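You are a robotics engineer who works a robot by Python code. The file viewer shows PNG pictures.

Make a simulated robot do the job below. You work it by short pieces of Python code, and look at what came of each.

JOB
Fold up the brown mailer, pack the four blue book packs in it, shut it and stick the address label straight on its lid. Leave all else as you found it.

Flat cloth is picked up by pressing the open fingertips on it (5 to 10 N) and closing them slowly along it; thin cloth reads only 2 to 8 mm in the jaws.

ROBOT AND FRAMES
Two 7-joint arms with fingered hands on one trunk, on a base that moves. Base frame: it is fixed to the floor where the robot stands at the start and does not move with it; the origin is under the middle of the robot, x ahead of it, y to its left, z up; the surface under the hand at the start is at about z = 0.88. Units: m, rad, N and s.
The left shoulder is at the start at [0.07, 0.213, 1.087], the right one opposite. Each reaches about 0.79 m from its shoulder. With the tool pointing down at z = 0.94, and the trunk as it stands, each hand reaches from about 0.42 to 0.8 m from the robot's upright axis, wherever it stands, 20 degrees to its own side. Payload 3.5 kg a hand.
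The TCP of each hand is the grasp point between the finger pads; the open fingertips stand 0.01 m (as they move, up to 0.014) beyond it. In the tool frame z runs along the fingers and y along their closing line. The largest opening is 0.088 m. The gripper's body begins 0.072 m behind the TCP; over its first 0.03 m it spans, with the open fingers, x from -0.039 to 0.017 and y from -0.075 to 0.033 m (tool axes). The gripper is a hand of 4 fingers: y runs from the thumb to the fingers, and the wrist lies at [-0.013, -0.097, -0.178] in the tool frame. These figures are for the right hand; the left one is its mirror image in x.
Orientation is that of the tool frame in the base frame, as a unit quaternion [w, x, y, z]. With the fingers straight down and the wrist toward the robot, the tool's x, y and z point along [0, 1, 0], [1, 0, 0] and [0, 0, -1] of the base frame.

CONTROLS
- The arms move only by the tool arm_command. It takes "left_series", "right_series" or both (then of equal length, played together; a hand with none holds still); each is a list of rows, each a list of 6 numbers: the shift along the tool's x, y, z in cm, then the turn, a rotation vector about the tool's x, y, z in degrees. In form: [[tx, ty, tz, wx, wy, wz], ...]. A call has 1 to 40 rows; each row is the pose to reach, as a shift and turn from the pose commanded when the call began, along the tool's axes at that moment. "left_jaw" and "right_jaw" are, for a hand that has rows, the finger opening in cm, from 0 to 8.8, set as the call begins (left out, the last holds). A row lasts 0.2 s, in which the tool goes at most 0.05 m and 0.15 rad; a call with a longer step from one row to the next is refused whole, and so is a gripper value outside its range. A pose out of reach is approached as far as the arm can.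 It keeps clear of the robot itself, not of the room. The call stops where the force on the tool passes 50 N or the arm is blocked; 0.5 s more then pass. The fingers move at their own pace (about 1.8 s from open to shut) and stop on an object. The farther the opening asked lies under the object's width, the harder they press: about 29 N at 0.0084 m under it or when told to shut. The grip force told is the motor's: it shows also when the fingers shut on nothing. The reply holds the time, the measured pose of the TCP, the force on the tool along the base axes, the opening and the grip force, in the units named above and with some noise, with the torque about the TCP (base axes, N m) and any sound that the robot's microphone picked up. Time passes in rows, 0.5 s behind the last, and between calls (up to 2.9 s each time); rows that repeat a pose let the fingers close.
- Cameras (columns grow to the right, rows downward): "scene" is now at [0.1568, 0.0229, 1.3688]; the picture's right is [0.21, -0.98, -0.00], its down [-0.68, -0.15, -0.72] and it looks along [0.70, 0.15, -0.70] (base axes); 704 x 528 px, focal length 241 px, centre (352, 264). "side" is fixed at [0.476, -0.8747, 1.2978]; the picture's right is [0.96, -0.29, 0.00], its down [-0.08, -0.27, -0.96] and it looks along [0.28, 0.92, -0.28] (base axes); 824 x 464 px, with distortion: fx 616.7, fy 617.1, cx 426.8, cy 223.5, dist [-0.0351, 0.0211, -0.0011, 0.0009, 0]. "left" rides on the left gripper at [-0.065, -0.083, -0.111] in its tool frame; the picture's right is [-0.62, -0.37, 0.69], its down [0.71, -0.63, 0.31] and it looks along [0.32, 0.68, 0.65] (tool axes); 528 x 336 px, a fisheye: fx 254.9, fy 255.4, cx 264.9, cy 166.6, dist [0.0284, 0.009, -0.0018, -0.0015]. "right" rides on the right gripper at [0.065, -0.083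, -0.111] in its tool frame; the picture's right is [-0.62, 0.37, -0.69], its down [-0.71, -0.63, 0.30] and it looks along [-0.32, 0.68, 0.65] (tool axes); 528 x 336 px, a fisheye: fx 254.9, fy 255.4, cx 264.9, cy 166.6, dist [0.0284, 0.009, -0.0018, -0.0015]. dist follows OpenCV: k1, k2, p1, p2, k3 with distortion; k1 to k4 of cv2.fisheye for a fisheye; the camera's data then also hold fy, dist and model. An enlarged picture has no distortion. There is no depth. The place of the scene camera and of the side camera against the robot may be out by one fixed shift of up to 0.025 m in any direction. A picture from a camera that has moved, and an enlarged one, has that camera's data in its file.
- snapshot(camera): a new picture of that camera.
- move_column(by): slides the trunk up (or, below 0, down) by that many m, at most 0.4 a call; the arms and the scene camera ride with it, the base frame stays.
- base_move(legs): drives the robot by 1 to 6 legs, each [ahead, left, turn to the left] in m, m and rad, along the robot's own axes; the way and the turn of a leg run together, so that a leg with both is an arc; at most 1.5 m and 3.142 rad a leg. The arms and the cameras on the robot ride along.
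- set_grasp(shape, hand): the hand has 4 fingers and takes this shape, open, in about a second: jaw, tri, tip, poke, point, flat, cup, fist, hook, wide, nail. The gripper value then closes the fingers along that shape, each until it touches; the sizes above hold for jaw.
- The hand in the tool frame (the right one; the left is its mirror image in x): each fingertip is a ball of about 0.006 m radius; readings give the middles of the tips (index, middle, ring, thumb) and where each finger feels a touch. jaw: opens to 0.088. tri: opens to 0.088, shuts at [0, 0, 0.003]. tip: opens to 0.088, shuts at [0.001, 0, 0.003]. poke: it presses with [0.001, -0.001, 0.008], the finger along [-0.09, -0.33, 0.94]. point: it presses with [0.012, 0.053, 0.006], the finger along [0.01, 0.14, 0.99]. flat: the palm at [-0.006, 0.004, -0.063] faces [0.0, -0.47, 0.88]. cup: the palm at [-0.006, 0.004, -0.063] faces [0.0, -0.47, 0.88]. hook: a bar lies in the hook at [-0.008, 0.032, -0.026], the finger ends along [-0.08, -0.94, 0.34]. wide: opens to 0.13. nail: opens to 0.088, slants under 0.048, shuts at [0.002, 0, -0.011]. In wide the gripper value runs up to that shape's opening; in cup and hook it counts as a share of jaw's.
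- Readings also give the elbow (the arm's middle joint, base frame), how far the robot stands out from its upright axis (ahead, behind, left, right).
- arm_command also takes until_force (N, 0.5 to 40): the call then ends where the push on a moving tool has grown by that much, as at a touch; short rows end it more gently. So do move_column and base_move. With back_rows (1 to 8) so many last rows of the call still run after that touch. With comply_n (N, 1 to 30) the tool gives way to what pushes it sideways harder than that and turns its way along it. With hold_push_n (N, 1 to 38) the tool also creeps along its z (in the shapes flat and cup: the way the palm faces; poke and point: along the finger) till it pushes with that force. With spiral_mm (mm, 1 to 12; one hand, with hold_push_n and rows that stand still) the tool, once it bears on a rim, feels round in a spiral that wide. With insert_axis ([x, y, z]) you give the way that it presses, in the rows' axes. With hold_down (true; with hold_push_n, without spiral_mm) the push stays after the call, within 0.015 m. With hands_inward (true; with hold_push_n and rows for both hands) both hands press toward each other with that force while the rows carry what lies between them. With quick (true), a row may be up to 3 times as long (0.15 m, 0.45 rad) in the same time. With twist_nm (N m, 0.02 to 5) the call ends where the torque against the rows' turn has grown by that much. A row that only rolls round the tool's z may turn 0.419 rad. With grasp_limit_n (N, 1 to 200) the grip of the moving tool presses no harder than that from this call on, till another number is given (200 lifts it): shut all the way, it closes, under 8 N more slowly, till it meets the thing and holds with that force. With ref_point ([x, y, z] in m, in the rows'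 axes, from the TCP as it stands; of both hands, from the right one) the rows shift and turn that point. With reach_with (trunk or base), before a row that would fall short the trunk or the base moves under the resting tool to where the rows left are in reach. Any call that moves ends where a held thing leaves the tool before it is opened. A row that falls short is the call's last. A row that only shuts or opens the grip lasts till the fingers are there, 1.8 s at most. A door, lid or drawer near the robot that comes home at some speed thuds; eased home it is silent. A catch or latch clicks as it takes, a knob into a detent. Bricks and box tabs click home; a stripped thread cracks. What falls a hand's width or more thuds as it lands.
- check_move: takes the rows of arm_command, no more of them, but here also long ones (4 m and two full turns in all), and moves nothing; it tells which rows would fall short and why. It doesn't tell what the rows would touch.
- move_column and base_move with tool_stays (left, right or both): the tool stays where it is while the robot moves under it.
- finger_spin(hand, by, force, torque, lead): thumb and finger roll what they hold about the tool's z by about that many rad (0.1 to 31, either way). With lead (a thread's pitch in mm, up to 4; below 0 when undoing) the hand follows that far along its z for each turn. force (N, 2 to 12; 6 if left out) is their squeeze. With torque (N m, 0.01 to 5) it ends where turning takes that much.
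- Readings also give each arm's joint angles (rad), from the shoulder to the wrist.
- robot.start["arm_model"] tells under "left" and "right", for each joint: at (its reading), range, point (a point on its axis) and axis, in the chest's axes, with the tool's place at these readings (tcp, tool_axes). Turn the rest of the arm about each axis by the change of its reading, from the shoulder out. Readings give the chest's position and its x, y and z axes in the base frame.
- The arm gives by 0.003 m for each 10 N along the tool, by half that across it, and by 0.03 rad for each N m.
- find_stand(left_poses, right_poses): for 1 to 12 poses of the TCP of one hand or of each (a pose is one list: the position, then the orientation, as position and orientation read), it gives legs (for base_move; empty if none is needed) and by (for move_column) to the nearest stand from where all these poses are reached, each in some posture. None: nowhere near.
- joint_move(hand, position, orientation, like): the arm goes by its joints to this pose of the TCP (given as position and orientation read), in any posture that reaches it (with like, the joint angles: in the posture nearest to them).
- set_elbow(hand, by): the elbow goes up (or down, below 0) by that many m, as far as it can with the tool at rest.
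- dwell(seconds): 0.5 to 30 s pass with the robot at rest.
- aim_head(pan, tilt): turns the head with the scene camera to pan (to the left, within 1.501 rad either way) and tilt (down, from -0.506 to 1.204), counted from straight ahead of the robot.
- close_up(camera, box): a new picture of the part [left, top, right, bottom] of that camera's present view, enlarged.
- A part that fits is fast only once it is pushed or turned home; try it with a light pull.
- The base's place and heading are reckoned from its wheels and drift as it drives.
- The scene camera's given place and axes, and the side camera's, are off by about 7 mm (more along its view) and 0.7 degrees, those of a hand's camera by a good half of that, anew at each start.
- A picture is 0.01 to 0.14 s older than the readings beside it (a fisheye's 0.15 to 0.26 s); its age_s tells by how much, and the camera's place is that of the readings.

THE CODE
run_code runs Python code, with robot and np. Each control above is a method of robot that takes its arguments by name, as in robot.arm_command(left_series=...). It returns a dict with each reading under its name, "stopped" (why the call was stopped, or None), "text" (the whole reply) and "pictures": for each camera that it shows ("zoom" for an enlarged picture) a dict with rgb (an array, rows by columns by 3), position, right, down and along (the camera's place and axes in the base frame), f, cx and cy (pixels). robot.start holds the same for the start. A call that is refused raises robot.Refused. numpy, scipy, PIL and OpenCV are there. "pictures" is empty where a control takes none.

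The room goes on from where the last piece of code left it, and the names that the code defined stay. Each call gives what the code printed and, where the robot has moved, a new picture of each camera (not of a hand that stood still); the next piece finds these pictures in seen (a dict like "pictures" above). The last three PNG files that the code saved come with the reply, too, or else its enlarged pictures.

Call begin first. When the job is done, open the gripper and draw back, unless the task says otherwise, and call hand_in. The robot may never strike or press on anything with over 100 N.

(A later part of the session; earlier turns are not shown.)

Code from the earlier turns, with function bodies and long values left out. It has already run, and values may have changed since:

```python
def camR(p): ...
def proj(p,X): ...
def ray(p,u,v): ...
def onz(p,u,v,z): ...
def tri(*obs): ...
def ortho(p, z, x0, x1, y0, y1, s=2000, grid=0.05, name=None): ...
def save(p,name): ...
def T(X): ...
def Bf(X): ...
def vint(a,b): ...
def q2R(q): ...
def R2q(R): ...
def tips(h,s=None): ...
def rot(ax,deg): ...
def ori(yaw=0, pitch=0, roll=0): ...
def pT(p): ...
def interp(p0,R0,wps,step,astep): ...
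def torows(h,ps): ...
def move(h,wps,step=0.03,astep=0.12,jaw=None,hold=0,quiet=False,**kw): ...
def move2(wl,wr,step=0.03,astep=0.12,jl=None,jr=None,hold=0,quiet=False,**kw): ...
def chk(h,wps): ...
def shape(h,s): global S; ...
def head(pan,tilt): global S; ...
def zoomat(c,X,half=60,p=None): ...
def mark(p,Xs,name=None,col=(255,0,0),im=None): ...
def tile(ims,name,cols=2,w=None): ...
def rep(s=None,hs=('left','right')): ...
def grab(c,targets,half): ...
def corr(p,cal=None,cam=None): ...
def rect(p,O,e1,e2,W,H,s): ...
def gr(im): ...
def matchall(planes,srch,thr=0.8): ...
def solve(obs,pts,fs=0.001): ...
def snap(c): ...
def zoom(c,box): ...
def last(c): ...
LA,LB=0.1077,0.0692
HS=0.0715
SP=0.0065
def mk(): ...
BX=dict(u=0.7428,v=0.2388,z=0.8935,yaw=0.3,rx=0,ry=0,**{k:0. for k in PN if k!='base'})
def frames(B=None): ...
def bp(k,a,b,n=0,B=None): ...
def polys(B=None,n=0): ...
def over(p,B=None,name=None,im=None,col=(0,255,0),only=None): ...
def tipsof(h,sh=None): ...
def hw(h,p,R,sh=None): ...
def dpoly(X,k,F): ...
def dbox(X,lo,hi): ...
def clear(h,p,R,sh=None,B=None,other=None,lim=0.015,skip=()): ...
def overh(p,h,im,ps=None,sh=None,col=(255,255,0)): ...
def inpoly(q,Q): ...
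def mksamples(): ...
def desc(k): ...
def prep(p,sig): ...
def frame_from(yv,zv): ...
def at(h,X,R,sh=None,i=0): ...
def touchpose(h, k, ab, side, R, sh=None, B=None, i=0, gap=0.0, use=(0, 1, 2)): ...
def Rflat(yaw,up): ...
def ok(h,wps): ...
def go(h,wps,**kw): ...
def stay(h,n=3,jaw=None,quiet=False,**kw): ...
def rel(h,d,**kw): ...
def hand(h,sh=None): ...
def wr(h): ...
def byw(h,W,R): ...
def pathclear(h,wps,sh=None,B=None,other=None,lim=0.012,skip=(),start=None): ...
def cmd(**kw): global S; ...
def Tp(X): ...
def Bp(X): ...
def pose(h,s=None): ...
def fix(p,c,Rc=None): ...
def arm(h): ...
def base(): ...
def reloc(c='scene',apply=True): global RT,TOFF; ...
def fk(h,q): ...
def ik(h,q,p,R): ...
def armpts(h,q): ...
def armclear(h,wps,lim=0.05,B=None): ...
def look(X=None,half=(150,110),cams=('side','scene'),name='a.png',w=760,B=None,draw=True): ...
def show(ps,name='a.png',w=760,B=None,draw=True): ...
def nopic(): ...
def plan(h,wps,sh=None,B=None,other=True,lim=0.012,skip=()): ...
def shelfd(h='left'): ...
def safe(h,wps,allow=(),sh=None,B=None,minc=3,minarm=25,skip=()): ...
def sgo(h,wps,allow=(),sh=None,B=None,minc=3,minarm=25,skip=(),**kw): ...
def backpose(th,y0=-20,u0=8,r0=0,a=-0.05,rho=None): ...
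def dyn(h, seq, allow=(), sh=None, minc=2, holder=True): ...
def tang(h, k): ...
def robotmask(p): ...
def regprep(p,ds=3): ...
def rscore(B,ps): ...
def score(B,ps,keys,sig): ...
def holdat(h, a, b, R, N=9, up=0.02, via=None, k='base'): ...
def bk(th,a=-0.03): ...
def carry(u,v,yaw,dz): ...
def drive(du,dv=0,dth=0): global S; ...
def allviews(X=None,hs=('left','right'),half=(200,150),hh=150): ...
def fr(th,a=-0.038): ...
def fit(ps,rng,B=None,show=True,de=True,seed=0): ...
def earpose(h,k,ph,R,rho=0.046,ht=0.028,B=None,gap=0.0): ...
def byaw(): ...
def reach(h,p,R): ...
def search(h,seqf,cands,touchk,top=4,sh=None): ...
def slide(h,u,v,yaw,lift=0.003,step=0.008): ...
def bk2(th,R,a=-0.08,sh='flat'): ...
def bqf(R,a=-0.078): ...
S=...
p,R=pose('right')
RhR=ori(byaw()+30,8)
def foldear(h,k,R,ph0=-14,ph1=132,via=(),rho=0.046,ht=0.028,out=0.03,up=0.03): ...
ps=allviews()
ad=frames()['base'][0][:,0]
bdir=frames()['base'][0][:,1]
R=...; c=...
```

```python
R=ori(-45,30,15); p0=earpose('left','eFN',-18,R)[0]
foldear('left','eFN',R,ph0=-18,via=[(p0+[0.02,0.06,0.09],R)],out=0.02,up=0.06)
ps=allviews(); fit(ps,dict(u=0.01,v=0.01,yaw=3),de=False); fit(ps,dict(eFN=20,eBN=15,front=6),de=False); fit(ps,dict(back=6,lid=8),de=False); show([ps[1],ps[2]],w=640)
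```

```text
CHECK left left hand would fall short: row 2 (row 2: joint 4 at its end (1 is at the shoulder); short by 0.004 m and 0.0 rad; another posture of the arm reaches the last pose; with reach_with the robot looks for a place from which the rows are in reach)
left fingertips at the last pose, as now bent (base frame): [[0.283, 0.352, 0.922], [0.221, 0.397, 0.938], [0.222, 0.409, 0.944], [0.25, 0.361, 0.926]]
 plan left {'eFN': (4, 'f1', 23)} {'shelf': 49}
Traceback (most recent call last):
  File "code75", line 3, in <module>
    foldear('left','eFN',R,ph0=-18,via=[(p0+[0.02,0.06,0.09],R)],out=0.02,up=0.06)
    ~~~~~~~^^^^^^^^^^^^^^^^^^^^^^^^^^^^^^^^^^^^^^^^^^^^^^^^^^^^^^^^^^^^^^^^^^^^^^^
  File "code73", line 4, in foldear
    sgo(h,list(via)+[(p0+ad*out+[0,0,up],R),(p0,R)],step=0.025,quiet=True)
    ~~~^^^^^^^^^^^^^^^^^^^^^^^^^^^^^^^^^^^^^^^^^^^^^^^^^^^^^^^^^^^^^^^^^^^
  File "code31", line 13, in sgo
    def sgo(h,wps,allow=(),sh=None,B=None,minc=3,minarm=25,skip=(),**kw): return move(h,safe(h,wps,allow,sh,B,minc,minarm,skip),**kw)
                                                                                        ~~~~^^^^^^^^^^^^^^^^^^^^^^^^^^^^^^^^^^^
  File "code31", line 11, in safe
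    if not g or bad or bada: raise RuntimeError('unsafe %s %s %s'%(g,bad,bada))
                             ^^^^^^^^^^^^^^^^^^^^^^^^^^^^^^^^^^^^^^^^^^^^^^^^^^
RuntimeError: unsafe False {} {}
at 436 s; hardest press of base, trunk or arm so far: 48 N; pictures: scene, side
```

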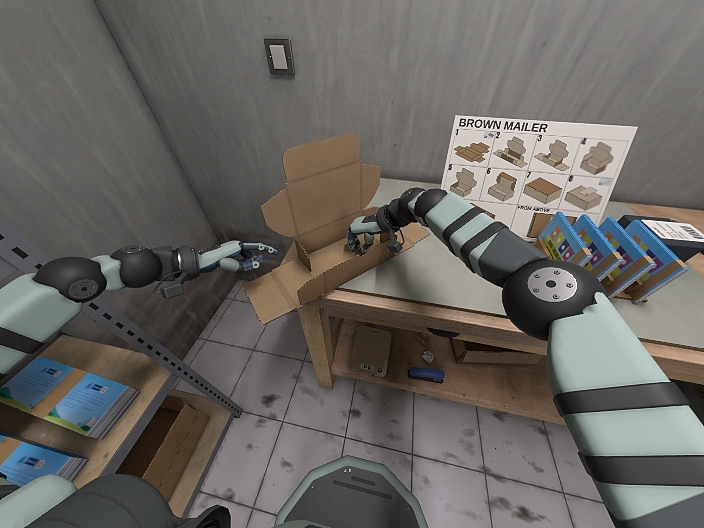

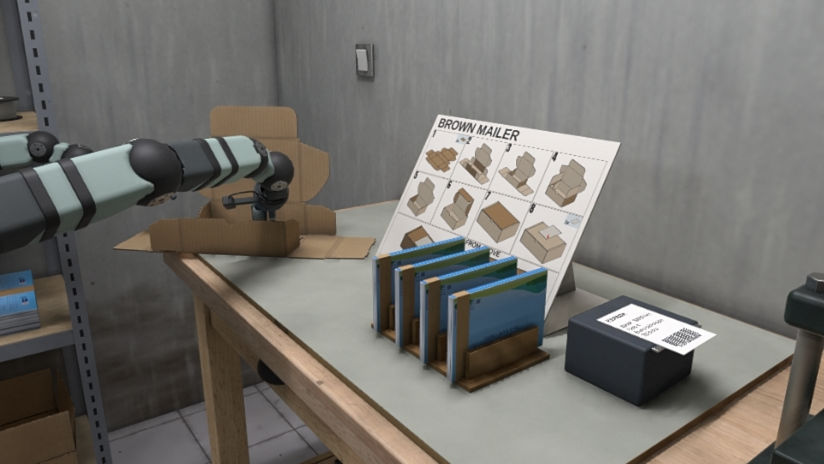

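```python
R=ori(-47,28,12); p0=earpose('left','eFN',-16,R)[0]
foldear('left','eFN',R,ph0=-16,via=[(p0+[0.035,0.06,0.085],R)],out=0.003,up=0.06)
ps=allviews(); fit(ps,dict(u=0.01,v=0.01,yaw=3),de=False); fit(ps,dict(eFN=20,eBN=15,front=6),de=False); fit(ps,dict(back=6,lid=8),de=False); show([ps[1],ps[2]],w=640)
```

```text
plan left {'eFN': (2, 'f1', 24)} {'shelf': 49}
Traceback (most recent call last):
  File "code76", line 3, in <module>
    foldear('left','eFN',R,ph0=-16,via=[(p0+[0.035,0.06,0.085],R)],out=0.003,up=0.06)
    ~~~~~~~^^^^^^^^^^^^^^^^^^^^^^^^^^^^^^^^^^^^^^^^^^^^^^^^^^^^^^^^^^^^^^^^^^^^^^^^^^
  File "code73", line 4, in foldear
    sgo(h,list(via)+[(p0+ad*out+[0,0,up],R),(p0,R)],step=0.025,quiet=True)
    ~~~^^^^^^^^^^^^^^^^^^^^^^^^^^^^^^^^^^^^^^^^^^^^^^^^^^^^^^^^^^^^^^^^^^^
  File "code31", line 13, in sgo
    def sgo(h,wps,allow=(),sh=None,B=None,minc=3,minarm=25,skip=(),**kw): return move(h,safe(h,wps,allow,sh,B,minc,minarm,skip),**kw)
                                                                                        ~~~~^^^^^^^^^^^^^^^^^^^^^^^^^^^^^^^^^^^
  File "code31", line 11, in safe
    if not g or bad or bada: raise RuntimeError('unsafe %s %s %s'%(g,bad,bada))
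                             ^^^^^^^^^^^^^^^^^^^^^^^^^^^^^^^^^^^^^^^^^^^^^^^^^^
RuntimeError: unsafe True {'eFN': (2, 'f1', 24)} {}
at 436 s; hardest press of base, trunk or arm so far: 48 N; pictures: scene, side
```

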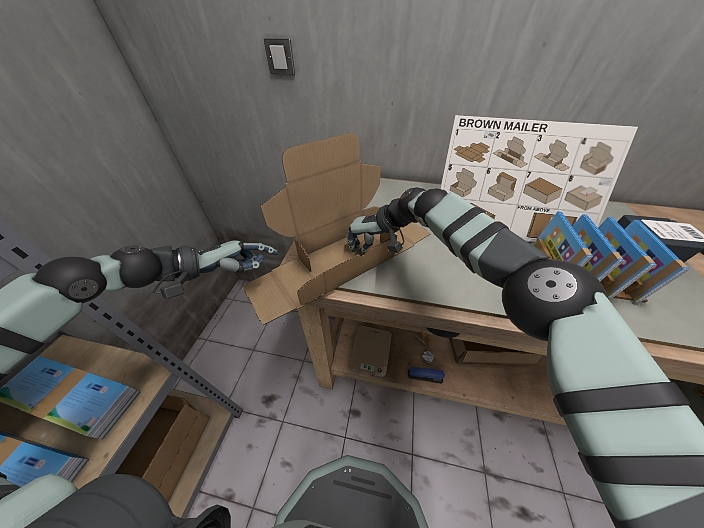

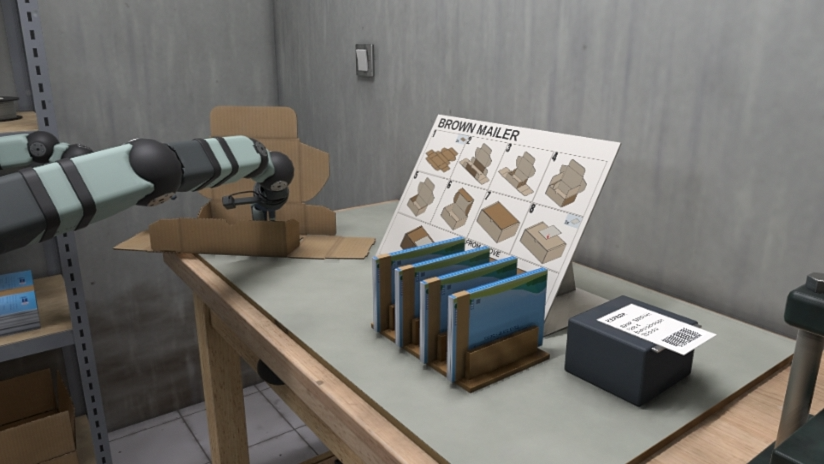

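```python
for rho,ht in((0.051,0.034),(0.053,0.038)):
    try:
        p0=earpose('left','eFN',-16,R,rho,ht)[0]
        foldear('left','eFN',R,ph0=-16,via=[(p0+[0.035,0.06,0.08],R)],out=0.003,up=0.055,rho=rho,ht=ht); break
    except RuntimeError as e:
        print(e)
        if 'unsafe' not in str(e) or pose('left')[0][1]<0.36: raise
ps=allviews(); fit(ps,dict(u=0.01,v=0.01,yaw=3),de=False); fit(ps,dict(eFN=20,eBN=15,front=6),de=False); fit(ps,dict(back=6,lid=8),de=False); show([ps[1],ps[2]],w=640)
```

```text
plan left {'eFN': (7, 'f1', 23)} {'shelf': 49}
 dyn {'eBN': (4, 'f2', 17)} holder {} arm {'shelf': 48}
[56.6] [-0.9 -0.4  0.7]
[134.4] [-0.5  1.2  0. ]
 plan left {} {'shelf': 48}
{'u': 0.5631, 'v': 0.2001, 'yaw': -42.3} [1056.]
{'eFN': 89.7, 'eBN': 88.4, 'front': 87.7} [238.]
{'back': 86.5, 'lid': 1.2} [456.]
at 448 s; hardest press of base, trunk or arm so far: 48 N; pictures: scene, left, side, a.png
```

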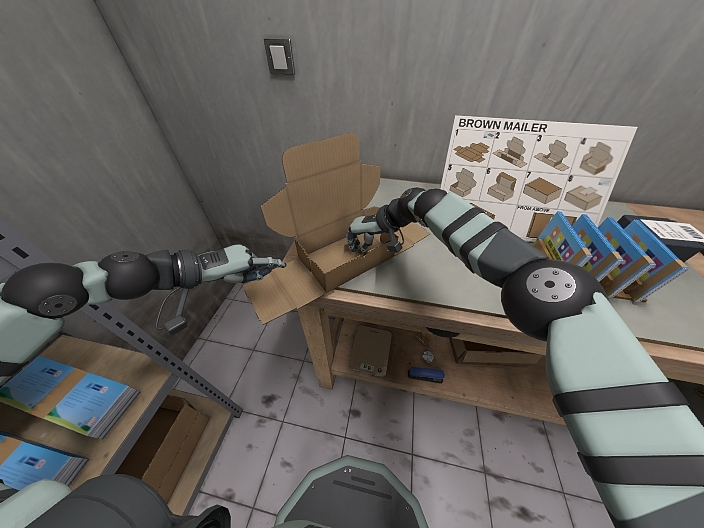

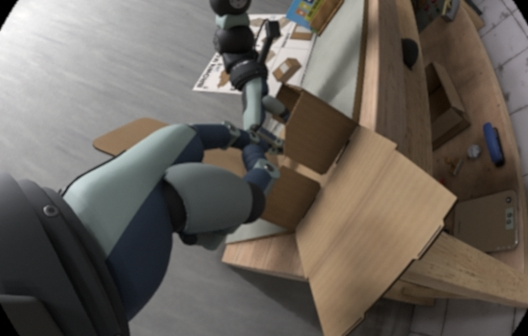

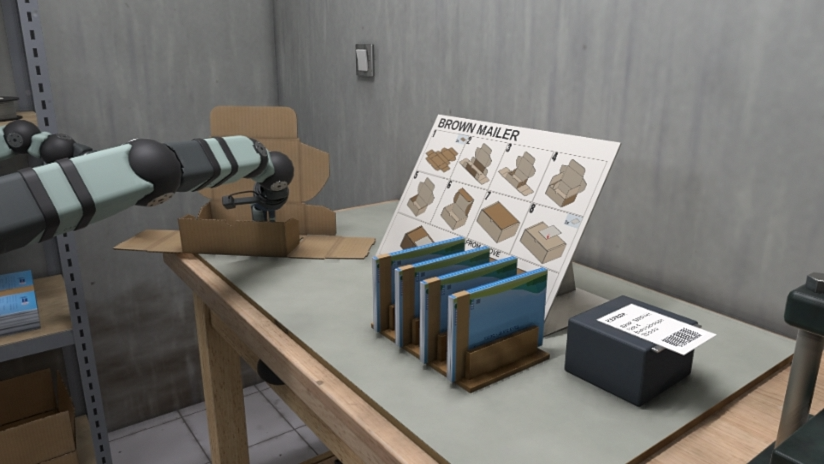

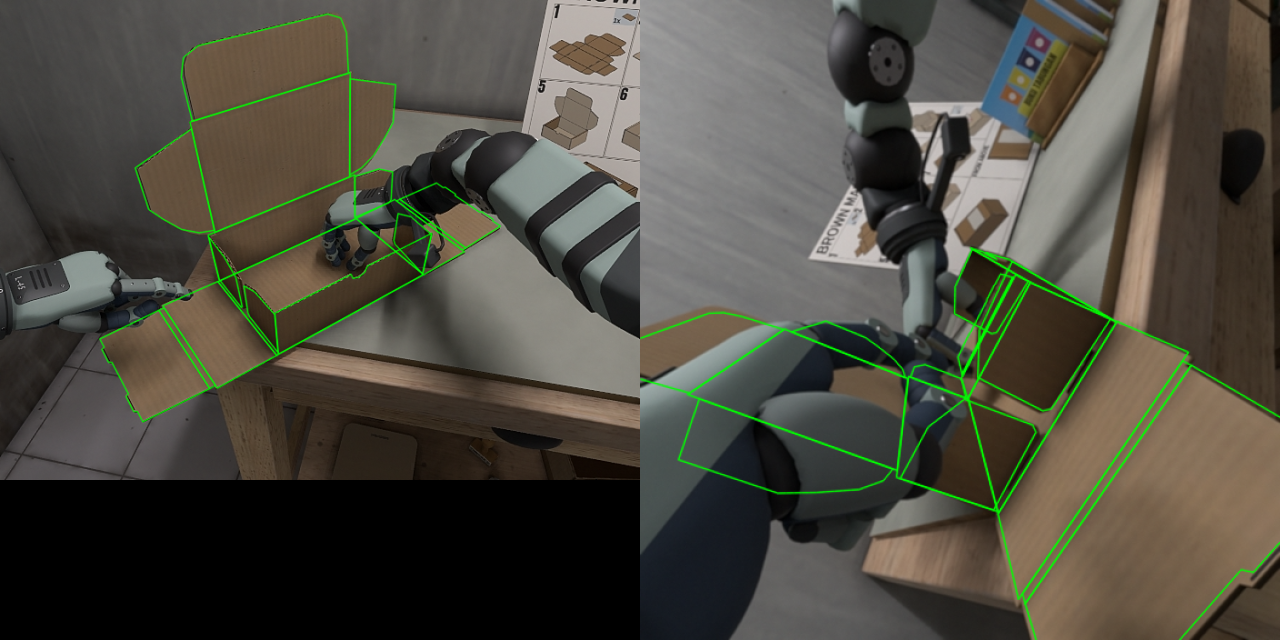

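```python
def jawtips(w):
    y=w/2+0.0062; return [[0.005,y,0.003],[-0.009,y,0.003],[-0.023,y,0.0],[0,-y-0.0005,0.002]]
def rollB(side,s,ph,B=None): return {**(B or BX),'s'+side:s,'p'+side:ph/2,'i'+side:ph/2}
def rollpose(h,side,s,ph,pitch=None,w=0.06,r=0.046,b0=-0.008,zt=None,dyaw=0):
    sg=1 if side=='P' else -1; B=rollB(side,s,ph); Rb_,tb=frames()['base']; out=Rb_[:,0]*sg
    yaw=byaw()+90*sg+dyaw
    Pf=bp('i'+side,sg*(LA+HS+SP+r),b0,-0.0077,B)
    if zt is not None:
        Pt=tb+Rb_@np.array([sg*(LA+0.0082),b0,zt]); d=Pf-Pt; pitch=np.degrees(np.arctan2(d[2],-d@out)); w=np.linalg.norm(d)-0.0129
    R=ori(yaw,pitch); p=Pf-R@np.array([0,w/2+0.0062,0.003])
    return p,R,B,w
def rollA(h,side):
    return [rollpose(h,side,s,np.interp(s,[0,30],[0,26]),pitch=np.interp(s,[0,20,50,90],[72,62,42,33]),r=np.interp(s,[0,40],[0.05,0.046])) for s in range(-6,91,6)]+[rollpose(h,side,90,ph,pitch=33) for ph in range(34,83,8)]
def rollC(h,side):
    return [rollpose(h,side,90,ph,zt=np.interp(ph,[90,135,180],[0.046,0.036,0.026]),r=np.interp(ph,[90,160],[0.046,0.049])) for ph in(90,105,120,135,148,160,170,180)]
A=rollA('left','N'); C=rollC('left','N')
for p,R,B,w in A[::3]+C:
    print(round(B['sN']),round(B['pN']*2),p,round(w,3),reach('left',p,R)[0],clear('left',p,R,jawtips(w),B,('right',*pose('right'),None),lim=0.008),clear('right',*pose('right'),None,B,skip=('base','mat'),lim=0.01))
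p0,R0=A[0][:2]; ad=frames()['base'][0][:,0]
w=[([0.33,0.42,0.96],ori(-44,45)),(p0-ad*0.055+[0,0,0.03],R0),(p0-ad*0.05+[0,0,-0.02],R0),(p0+[0,0,-0.012],R0)]
plan('left',w,sh=jawtips(0.06)); print(chk('left',w+[x[:2] for x in A[::2]+C])[:200]); nopic()
```

```text
-6 0 [0.374  0.3611 0.839 ] 0.06 True [(-8, 'iN', 'f0'), (-2, 'iN', 'tip2')] []
12 10 [0.3732 0.3618 0.8899] 0.06 True [(-8, 'iN', 'f0'), (-1, 'iN', 'tip2')] []
30 26 [0.3874 0.3489 0.9403] 0.06 True [(-1, 'iN', 'f1'), (-1, 'iN', 'tip0')] []
48 26 [0.4044 0.3335 0.9718] 0.06 True [(-1, 'iN', 'tip0'), (0, 'iN', 'f1')] []
66 26 [0.4287 0.3114 0.9913] 0.06 True [(-1, 'iN', 'tip0'), (3, 'iN', 'f1')] []
84 26 [0.456  0.2866 0.999 ] 0.06 True [(-1, 'iN', 'tip0'), (5, 'iN', 'f1')] []
90 42 [0.4746 0.2697 0.9932] 0.06 True [(-1, 'iN', 'tip1'), (8, 'iN', 'f0')] []
90 66 [0.4857 0.2596 0.979 ] 0.06 True [(-1, 'iN', 'tip0')] []
90 90 [0.4927 0.2533 0.9611] 0.057 True [(-2, 'sN', 'tip3'), (-1, 'iN', 'tip0'), (0, 'eFN', 'tip3'), (6, 'sN', 'thumb'), (8, 'eFN', 'thumb')] []
90 105 [0.4935 0.2525 0.9531] 0.054 True [(-2, 'sN', 'tip3'), (-1, 'iN', 'tip0'), (0, 'eFN', 'tip3'), (4, 'sN', 'thumb'), (6, 'eFN', 'thumb')] []
90 120 [0.4932 0.2528 0.945 ] 0.049 True [(-2, 'sN', 'tip3'), (-1, 'iN', 'tip0'), (0, 'eFN', 'tip3'), (3, 'sN', 'thumb'), (5, 'eFN', 'thumb'), (8, 'eBN', 'tip3')] []
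90 135 [0.4916 0.2543 0.9373] 0.041 True [(-2, 'sN', 'tip3'), (-1, 'iN', 'tip0'), (0, 'eFN', 'tip3'), (2, 'sN', 'thumb'), (3, 'eFN', 'thumb'), (7, 'pN', 'thumb'), (8, 'eBN', 'tip3'), (49, 'other:f0', 'f2')] []
90 148 [0.4893 0.2564 0.9312] 0.034 True [(-2, 'sN', 'tip3'), (-1, 'iN', 'tip0'), (0, 'eFN', 'tip3'), (1, 'sN', 'thumb'), (2, 'eFN', 'thumb'), (4, 'pN', 'thumb'), (7, 'eBN', 'tip3'), (8, 'iN', 'f0'), (48, 'other:f0', 'f2')] []
90 160 [0.4865 0.2589 0.9263] 0.026 True [(-2, 'sN', 'tip3'), (-1, 'eFN', 'tip3'), (-1, 'iN', 'tip1'), (0, 'sN', 'thumb'), (1, 'pN', 'thumb'), (2, 'eFN', 'thumb'), (6, 'iN', 'thumb'), (7, 'eBN', 'tip3')] []
90 170 [0.4837 0.2614 0.9231] 0.018 True [(-2, 'sN', 'tip3'), (-1, 'eFN', 'tip3'), (-1, 'iN', 'tip1'), (-1, 'sN', 'thumb'), (0, 'pN', 'thumb'), (1, 'eFN', 'thumb'), (5, 'iN', 'thumb'), (7, 'eBN', 'tip3')] []
90 180 [0.4808 0.2641 0.9207] 0.01 True [(-2, 'sN', 'thumb'), (-2, 'sN', 'tip3'), (-1, 'eFN', 'tip3'), (-1, 'iN', 'tip1'), (-1, 'pN', 'thumb'), (1, 'eFN', 'thumb'), (4, 'iN', 'thumb'), (6, 'eBN', 'tip2')] []
plan left ok hand {'iN': (3, 'f2', 32)} arm {'shelf': 50} elbow [-0.042  0.462  0.861]
every row is in reach
left fingertips at the last pose, as now bent (base frame): [[0.4, 0.385, 0.913], [0.36, 0.422, 0.968], [0.364, 0.435, 0.973], [0.378, 0.391, 0.938]]
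at 448 s; hardest press of base, trunk or arm so far: 48 N; pictures: scene, side, n.png
```

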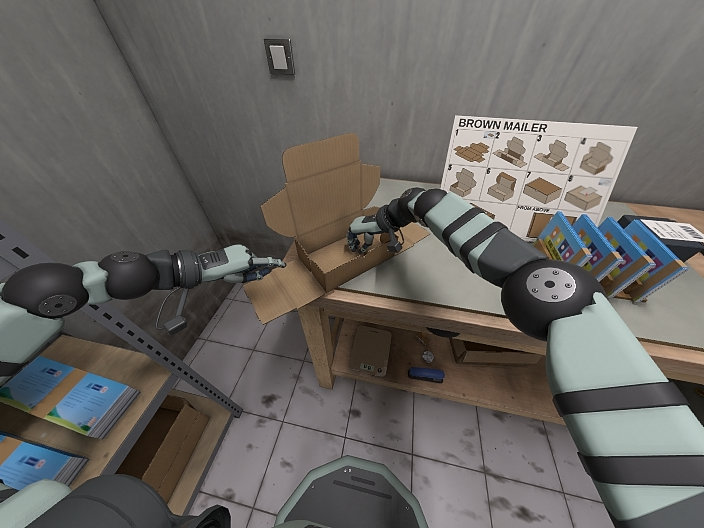

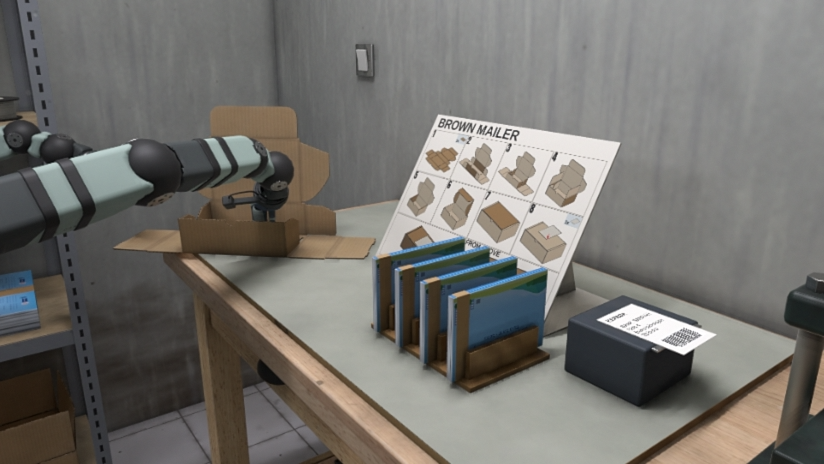

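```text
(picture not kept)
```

```python
sgo('left',[([0.32,0.43,0.99],ori(-44,40))],quiet=True); shape('left','jaw'); stay('left',4,jaw=0.06,quiet=True,grasp_limit_n=18)
stay('right',5,hold_push_n=15,hold_down=True,quiet=True)
sgo('left',[(p0-ad*0.06+[0,0,0.03],R0),(p0-ad*0.055+[0,0,-0.022],R0),(p0+[0,0,-0.014],R0)],step=0.02,quiet=True); print(shelfd())
w=dyn('left',[x[:3] for x in A[:17]],allow=('iN',))
for seg in(w[:7],w[7:13],w[13:17]):
    move('left',seg,step=0.01,hold=3); print(shelfd())
ps=allviews(half=(170,110)); show(ps[:2],B=A[16][2],w=700)
```

```text
plan left {} {'shelf': 46}
 plan left {'iN': (5, 'f2', 24)} {'shelf': 47}
0.112
 dyn {} holder {} arm {'shelf': 49}
t=459.6 stopped=None
L p=[0.3863 0.3492 0.9406] y=[ 0.41 -0.38  0.83] z=[ 0.61 -0.55 -0.56] F=[-0.5  0.5 -1.6] w=0.0605 g=0.1 mF=[ 0.16  0.6  -0.66] touch=[None, [0.41, 0.339, 0.987], None, None]
   right_still pressing with: 15 | hardest press of base, trunk or arm so far: 48 N | stops so far: 3
0.084
t=462.8 stopped=None
L p=[0.4291 0.3114 0.9901] y=[ 0.59 -0.53  0.62] z=[ 0.45 -0.42 -0.79] F=[-0.6  1.3 -0.9] w=0.0605 g=0.0 mF=[-0.26  0.8  -0.42] touch=[None, [0.463, 0.293, 1.024], None, None]
   right_still pressing with: 15 | hardest press of base, trunk or arm so far: 48 N | stops so far: 3
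0.049
t=465.3 stopped=None
L p=[0.4634 0.2798 0.9991] y=[ 0.62 -0.57  0.55] z=[ 0.4  -0.37 -0.84] F=[-1.2  1.4  0.3] w=0.0596 g=0.1 mF=[-0.8   1.17  0.22] touch=[[0.484, 0.249, 1.012], None, None, None]
   right_still pressing with: 15 | hardest press of base, trunk or arm so far: 48 N | stops so far: 3
0.057
at 465 s; hardest press of base, trunk or arm so far: 48 N; pictures: scene, left, side, a.png
```

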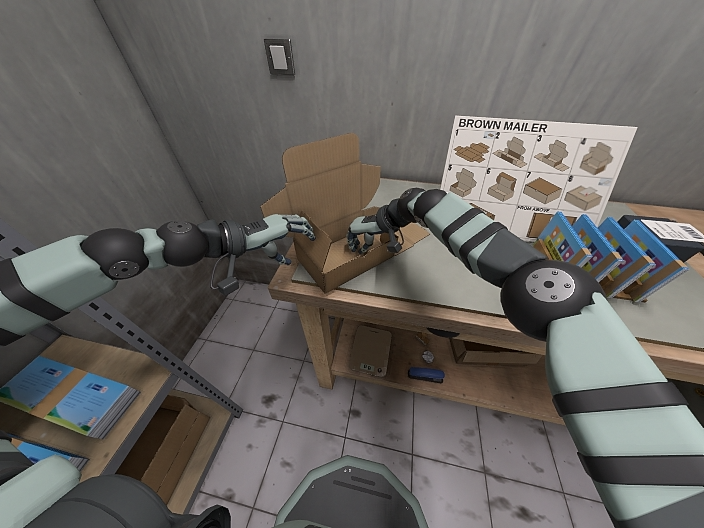

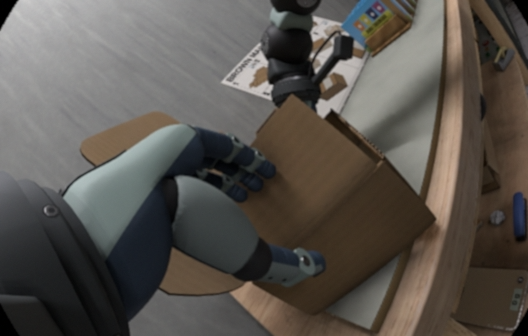

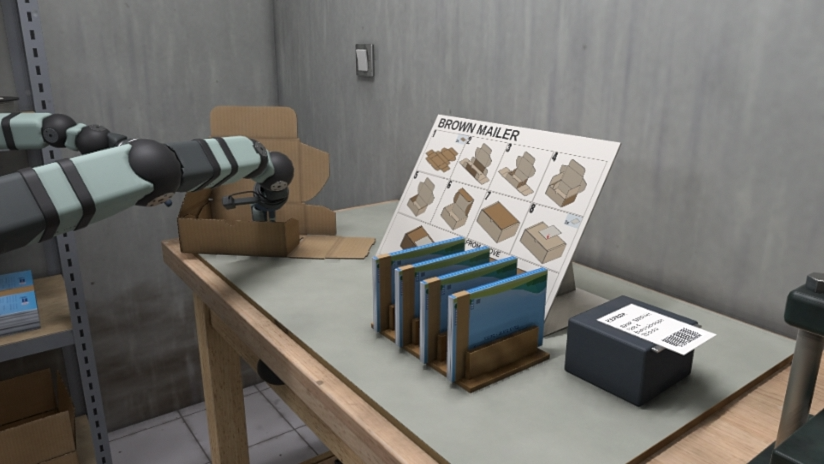

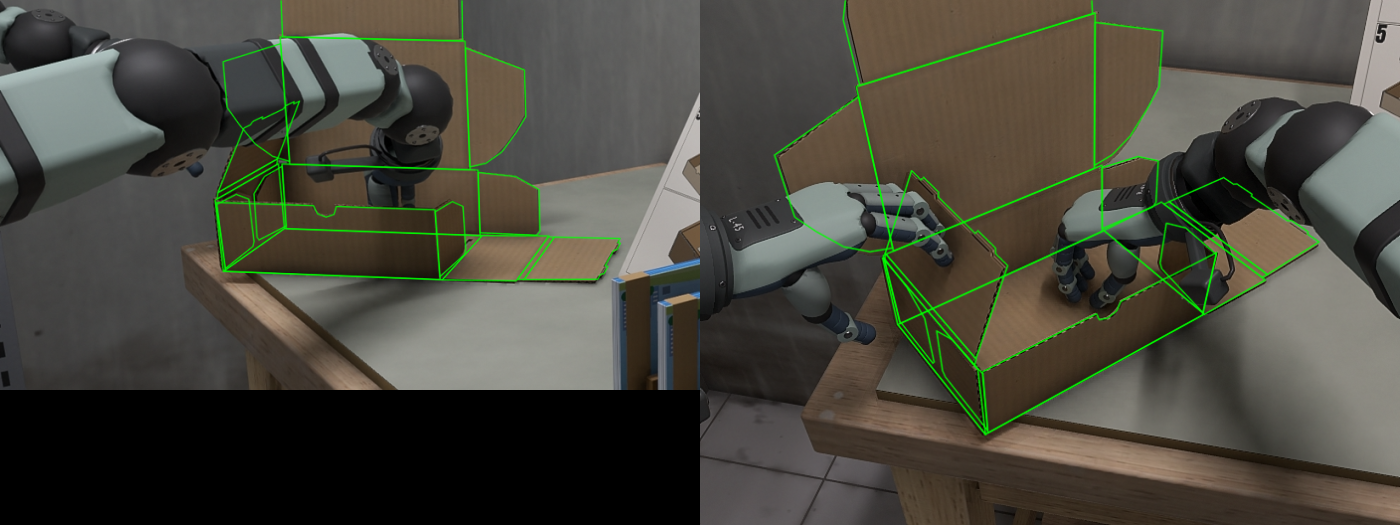

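```python
move('left',[x[:2] for x in A[17:]],step=0.008,hold=2)
for p,R,B,w in C[:4]:
    move('left',(p,R),step=0.004,astep=0.06,jaw=w+0.0015,hold=2)
ps=allviews(half=(170,110)); show([ps[1],ps[2]],B=B,w=640)
```

```text
t=467.6 stopped=None
L p=[0.4879 0.2539 0.9678] y=[ 0.62 -0.56  0.55] z=[ 0.4  -0.37 -0.84] F=[-1.4 -0.2  1.5] w=0.0596 g=0.0 mF=[-0.61  0.44  1.88] touch=[None, [0.52, 0.235, 0.98], None, None]
   right_still pressing with: 15 | hardest press of base, trunk or arm so far: 48 N | stops so far: 3
t=468.6 stopped=None
L p=[0.4931 0.2532 0.9615] y=[ 0.62 -0.57  0.54] z=[ 0.4  -0.37 -0.84] F=[-1.4  0.2  2.8] w=0.0583 g=0.2 mF=[-0.88 -0.37  2.11] touch=[None, [0.526, 0.235, 0.973], None, [0.476, 0.269, 0.94]]
   right_still pressing with: 15 | hardest press of base, trunk or arm so far: 48 N | stops so far: 3
t=470.1 stopped=None
L p=[0.4936 0.2546 0.9533] y=[ 0.67 -0.61  0.42] z=[ 0.31 -0.28 -0.91] F=[-2.   0.6  2.7] w=0.0532 g=1.1 mF=[-2.38  1.53  3.5 ] touch=[[0.513, 0.231, 0.959], None, None, [0.476, 0.27, 0.937]]
   right_still pressing with: 15 | hardest press of base, trunk or arm so far: 48 N | stops so far: 3
t=471.6 stopped=None
L p=[0.496  0.2515 0.9459] y=[ 0.71 -0.64  0.3 ] z=[ 0.22 -0.21 -0.95] F=[-1.8  2.   2.6] w=0.0488 g=0.7 mF=[-1.82  2.48  3.42] touch=[[0.512, 0.229, 0.948], None, [0.529, 0.254, 0.949], [0.478, 0.269, 0.933]]
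   right_still pressing with: 15 | hardest press of base, trunk or arm so far: 48 N | stops so far: 3
t=473.1 stopped=None
L p=[0.491  0.2536 0.9361] y=[ 0.73 -0.66  0.17] z=[ 0.13 -0.11 -0.98] F=[0.2 1.4 3.2] w=0.0375 g=1.5 mF=[-0.11  1.89  3.3 ] touch=[[0.504, 0.235, 0.934], [0.513, 0.246, 0.933], None, [0.477, 0.267, 0.928]]
   right_still pressing with: 15 | hardest press of base, trunk or arm so far: 48 N | stops so far: 3
at 473 s; hardest press of base, trunk or arm so far: 48 N; pictures: scene, left, side, a.png
```

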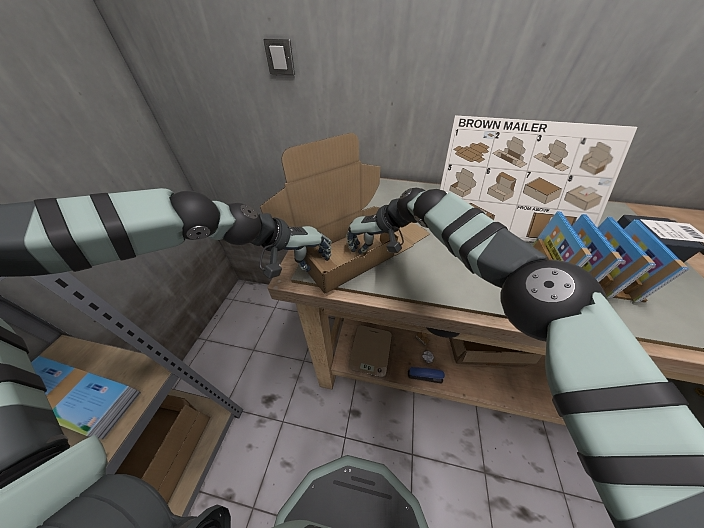

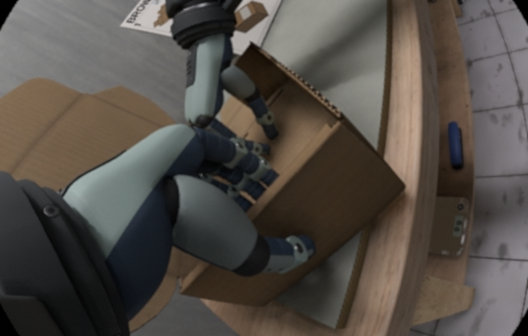

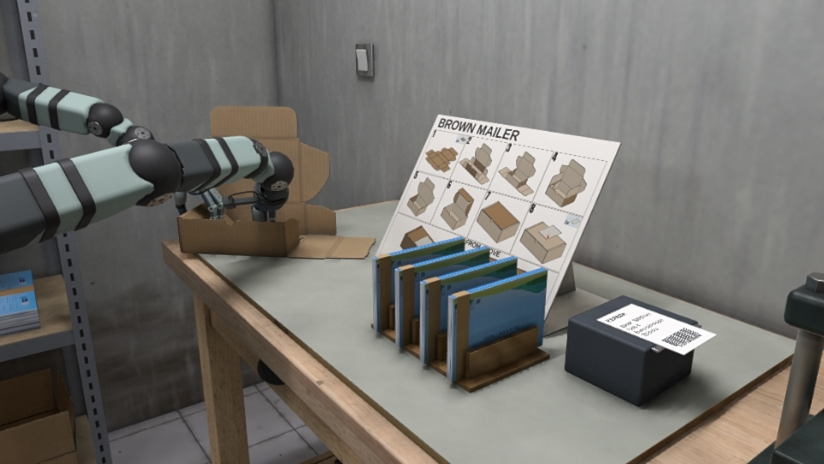

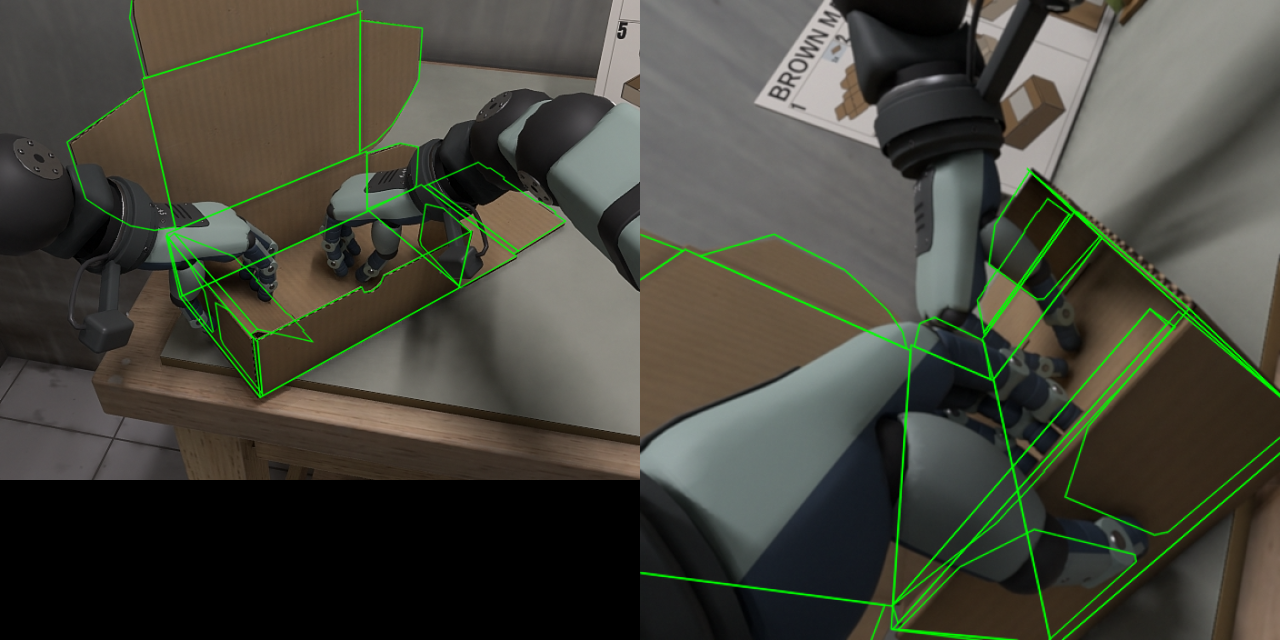

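```python
for p,R,B,w in C[4:]:
    move('left',(p,R),step=0.004,astep=0.06,jaw=w+0.001,hold=3)
stay('left',6,jaw=0.002)
ps=allviews(half=(170,90)); show([ps[1],ps[-1]],B=B,w=640,draw=False)
```

```text
t=474.5 stopped=None
L p=[0.4891 0.2574 0.9321] y=[ 0.74 -0.67  0.07] z=[ 0.05 -0.05 -1.  ] F=[0.2 0.9 1.4] w=0.0330 g=0.9 mF=[-1.5   1.01  2.33] touch=[[0.499, 0.242, 0.929], None, None, [0.477, 0.268, 0.927]]
   right_still pressing with: 15 | hardest press of base, trunk or arm so far: 48 N | stops so far: 3
t=476.0 stopped=None
L p=[0.4863 0.2558 0.9261] y=[ 0.73 -0.68 -0.04] z=[-0.02  0.03 -1.  ] F=[0.9 2.4 2.4] w=0.0261 g=1.5 mF=[-0.4   3.13  3.69] touch=[[0.492, 0.243, 0.92], None, None, [0.476, 0.266, 0.924]]
   right_still pressing with: 15 | hardest press of base, trunk or arm so far: 48 N | stops so far: 3
t=477.6 stopped=None
L p=[0.4838 0.26   0.9245] y=[ 0.74 -0.67 -0.09] z=[-0.06  0.06 -1.  ] F=[ 0.1 -4.2  4.4] w=0.0217 g=9.4 mF=[-0.55 -3.43  5.13] touch=[[0.489, 0.247, 0.919], [0.5, 0.259, 0.918], [0.508, 0.269, 0.921], [0.475, 0.268, 0.924]]
   right_still pressing with: 15 | hardest press of base, trunk or arm so far: 48 N | stops so far: 3
t=478.7 stopped=None
L p=[0.4838 0.2595 0.9252] y=[ 0.73 -0.67 -0.14] z=[-0.1   0.1  -0.99] F=[ 4.8 -9.8 10.2] w=0.0220 g=18.0 mF=[ 4.42 -9.19 10.51] touch=[[0.491, 0.247, 0.919], [0.502, 0.258, 0.915], [0.508, 0.269, 0.922], [0.475, 0.266, 0.926]]
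   right_still pressing with: 15 | hardest press of base, trunk or arm so far: 48 N | stops so far: 3
t=480.1 stopped=None
L p=[0.4838 0.2596 0.9252] y=[ 0.73 -0.67 -0.14] z=[-0.1   0.1  -0.99] F=[  4.4 -10.1  10.2] w=0.0220 g=17.6 mF=[  4.79 -10.1   10.5 ] touch=[[0.491, 0.248, 0.919], [0.502, 0.259, 0.915], [0.509, 0.267, 0.922], [0.476, 0.268, 0.925]]
   right_still pressing with: 15 | hardest press of base, trunk or arm so far: 48 N | stops so far: 3
at 480 s; hardest press of base, trunk or arm so far: 48 N; pictures: scene, left, side, a.png
```

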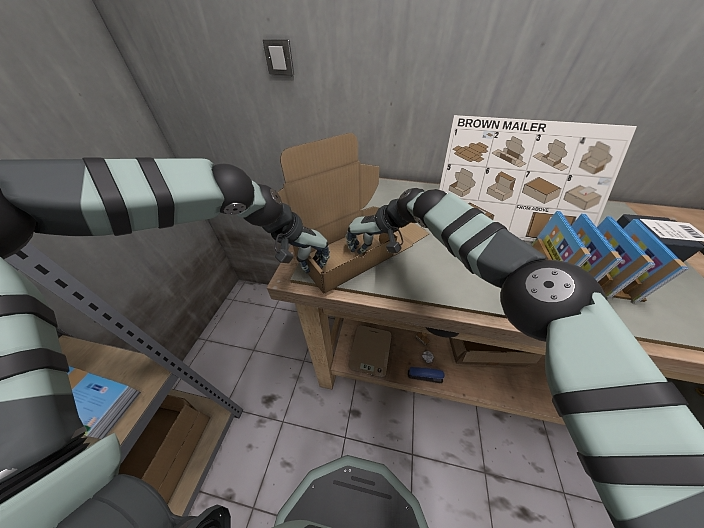

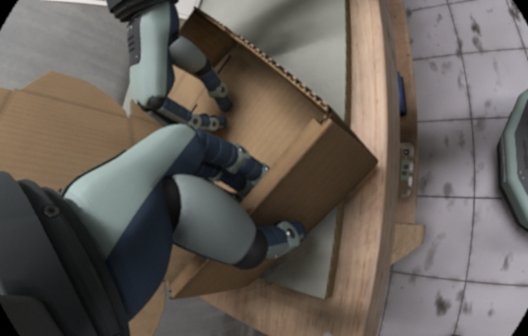

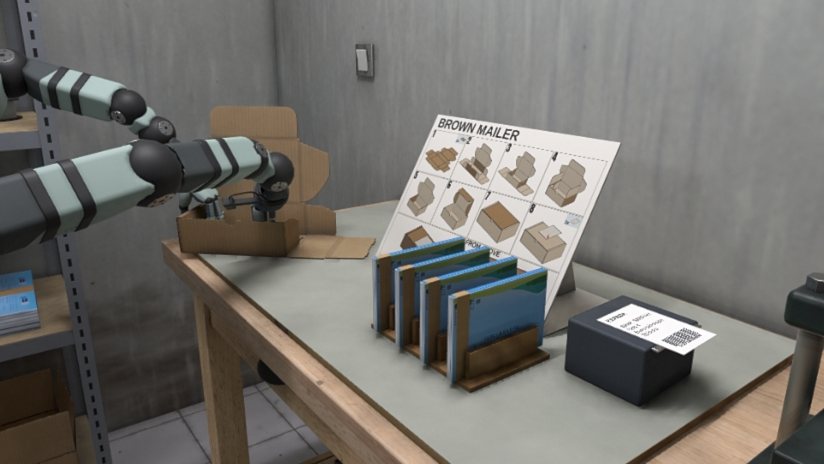

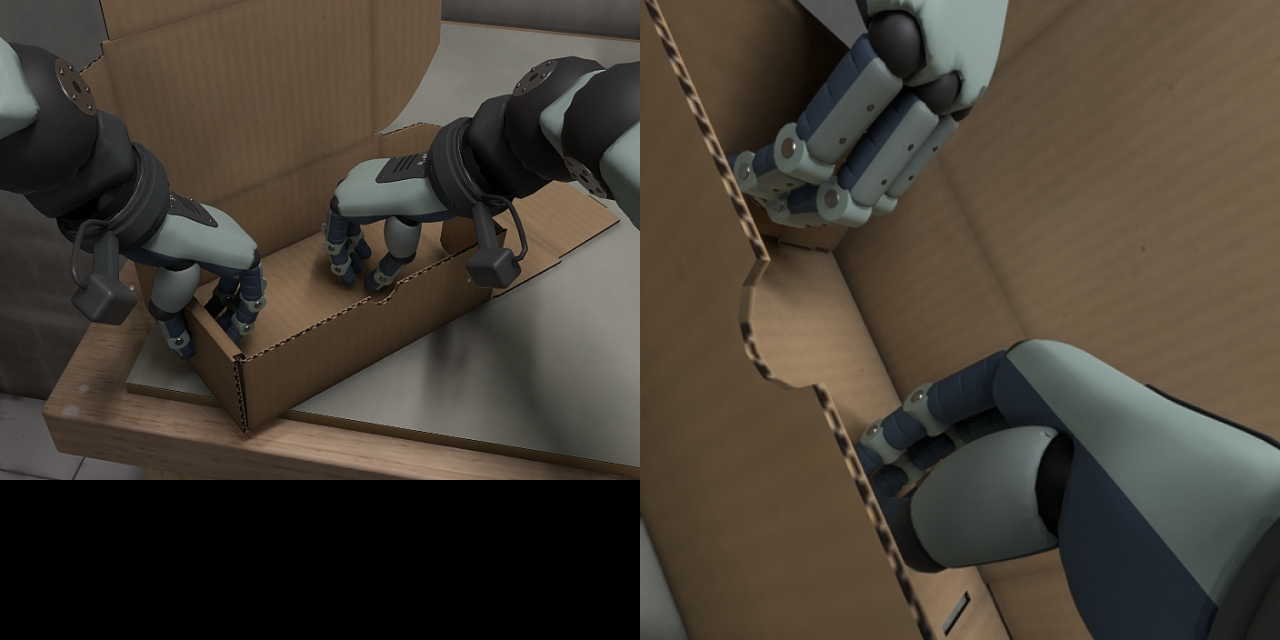

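```python
def trel(h,d,n=2,hold=3,jaw=None,quiet=False,**kw):
    R=pose(h)[1]; v=R.T@np.array(d,float)*100
    rows=[[*(float(x) for x in v*(i+1)/n),0,0,0] for i in range(n)]; rows+=[rows[-1]]*hold
    k=dict(kw); k[h+'_series']=rows
    if jaw is not None: k[h+'_jaw']=jaw*100
    cmd(**k)
    if not quiet: rep(hs=(h,))
for d in([0.001,-0.002,0.003],[0.0005,-0.001,0.002],[0,0,0.0015]):
    trel('left',d)
    if S['left_grip_width']<0.014: break
a=zoomat('scene',bp('base',-0.1,-0.03,0.04),half=45); b=zoomat('right',bp('base',-0.1,0.03,0.01),half=45); c=zoomat('left',bp('base',-0.1,-0.05,0.06),half=70); d=zoomat('side',bp('base',-0.1,-0.03,0.04),half=55)
tile([a,b,c,d],'a.png',cols=4,w=400)
```

```text
t=481.4 stopped=None
L p=[0.4839 0.2594 0.9254] y=[ 0.73 -0.67 -0.15] z=[-0.1   0.1  -0.99] F=[ 2.6 -7.8  6.2] w=0.0219 g=18.1 mF=[ 2.92 -6.76  7.03] touch=[[0.49, 0.246, 0.92], [0.502, 0.259, 0.916], [0.509, 0.268, 0.923], [0.476, 0.267, 0.926]]
   right_still pressing with: 15 | hardest press of base, trunk or arm so far: 48 N | stops so far: 3
t=483.0 stopped=None
L p=[0.484  0.2595 0.9255] y=[ 0.73 -0.67 -0.15] z=[-0.11  0.1  -0.99] F=[ 1.7 -5.5  2.2] w=0.0217 g=18.7 mF=[ 1.69 -5.8   2.12] touch=[[0.49, 0.248, 0.919], [0.502, 0.259, 0.916], [0.508, 0.269, 0.923], [0.475, 0.268, 0.926]]
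   right_still pressing with: 15 | hardest press of base, trunk or arm so far: 48 N | stops so far: 3
t=484.2 stopped=None
L p=[0.4822 0.2606 0.9259] y=[ 0.73 -0.66 -0.16] z=[-0.11  0.11 -0.99] F=[ 3.3 -5.4  0.2] w=0.0215 g=18.3 mF=[ 2.59 -5.62  0.42] touch=[[0.488, 0.248, 0.92], [0.499, 0.26, 0.916], [0.506, 0.271, 0.923], [0.475, 0.267, 0.927]]
   right_still pressing with: 15 | hardest press of base, trunk or arm so far: 48 N | stops so far: 3
at 484 s; hardest press of base, trunk or arm so far: 48 N; pictures: scene, side, a.png
```

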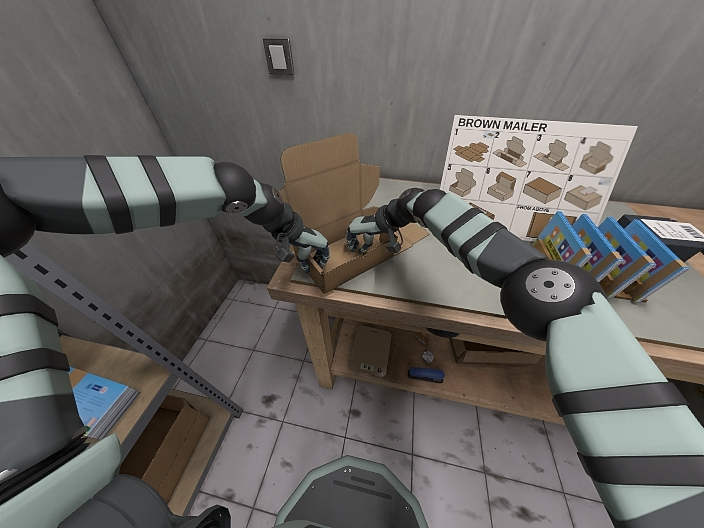

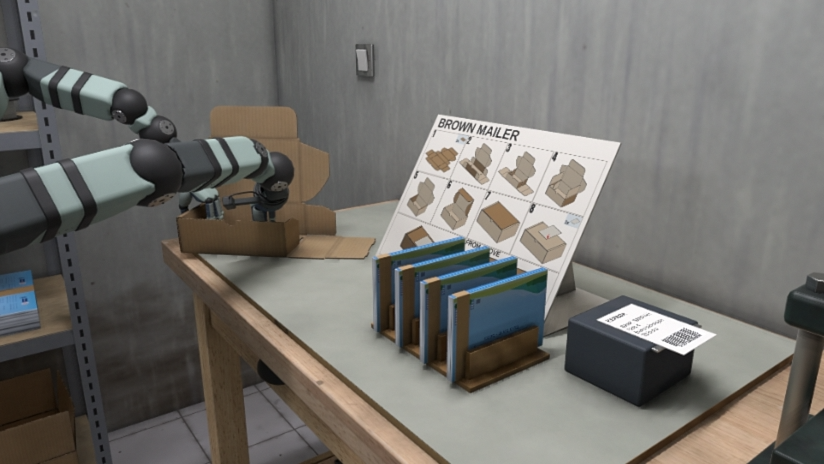

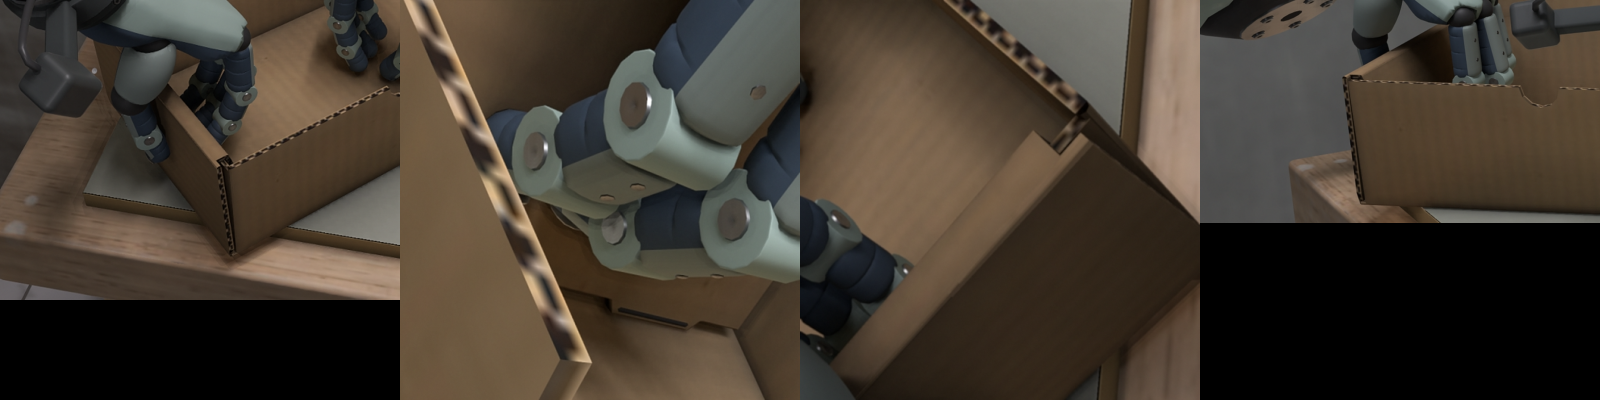

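```python
trel('left',[0.001,-0.001,0.001],jaw=0.0,grasp_limit_n=30,hold=5)
print(S['left_fingertips'])
b=zoomat('right',bp('base',-0.1,0.03,0.01),half=45); d=zoomat('side',bp('base',-0.1,-0.03,0.04),half=55)
tile([b,d],'a.png',w=500)
```

```text
t=486.2 stopped=None
L p=[0.4812 0.2644 0.9239] y=[ 0.73 -0.66 -0.17] z=[-0.12  0.11 -0.99] F=[-2.9  2.7  0.8] w=0.0082 g=28.7 mF=[-2.82  2.18 -0.01] touch=[[0.482, 0.259, 0.92], [0.49, 0.269, 0.921], [0.499, 0.279, 0.923], [0.477, 0.268, 0.924]]
   right_still pressing with: 15 | hardest press of base, trunk or arm so far: 48 N | stops so far: 3
[[-0.0053, 0.0072, 0.0021], [0.0094, 0.009, 0.0012], [0.0229, 0.0096, -0.0011], [0.0011, -0.0086, 0.0009]]
at 486 s; hardest press of base, trunk or arm so far: 48 N; pictures: scene, left, side, a.png
```

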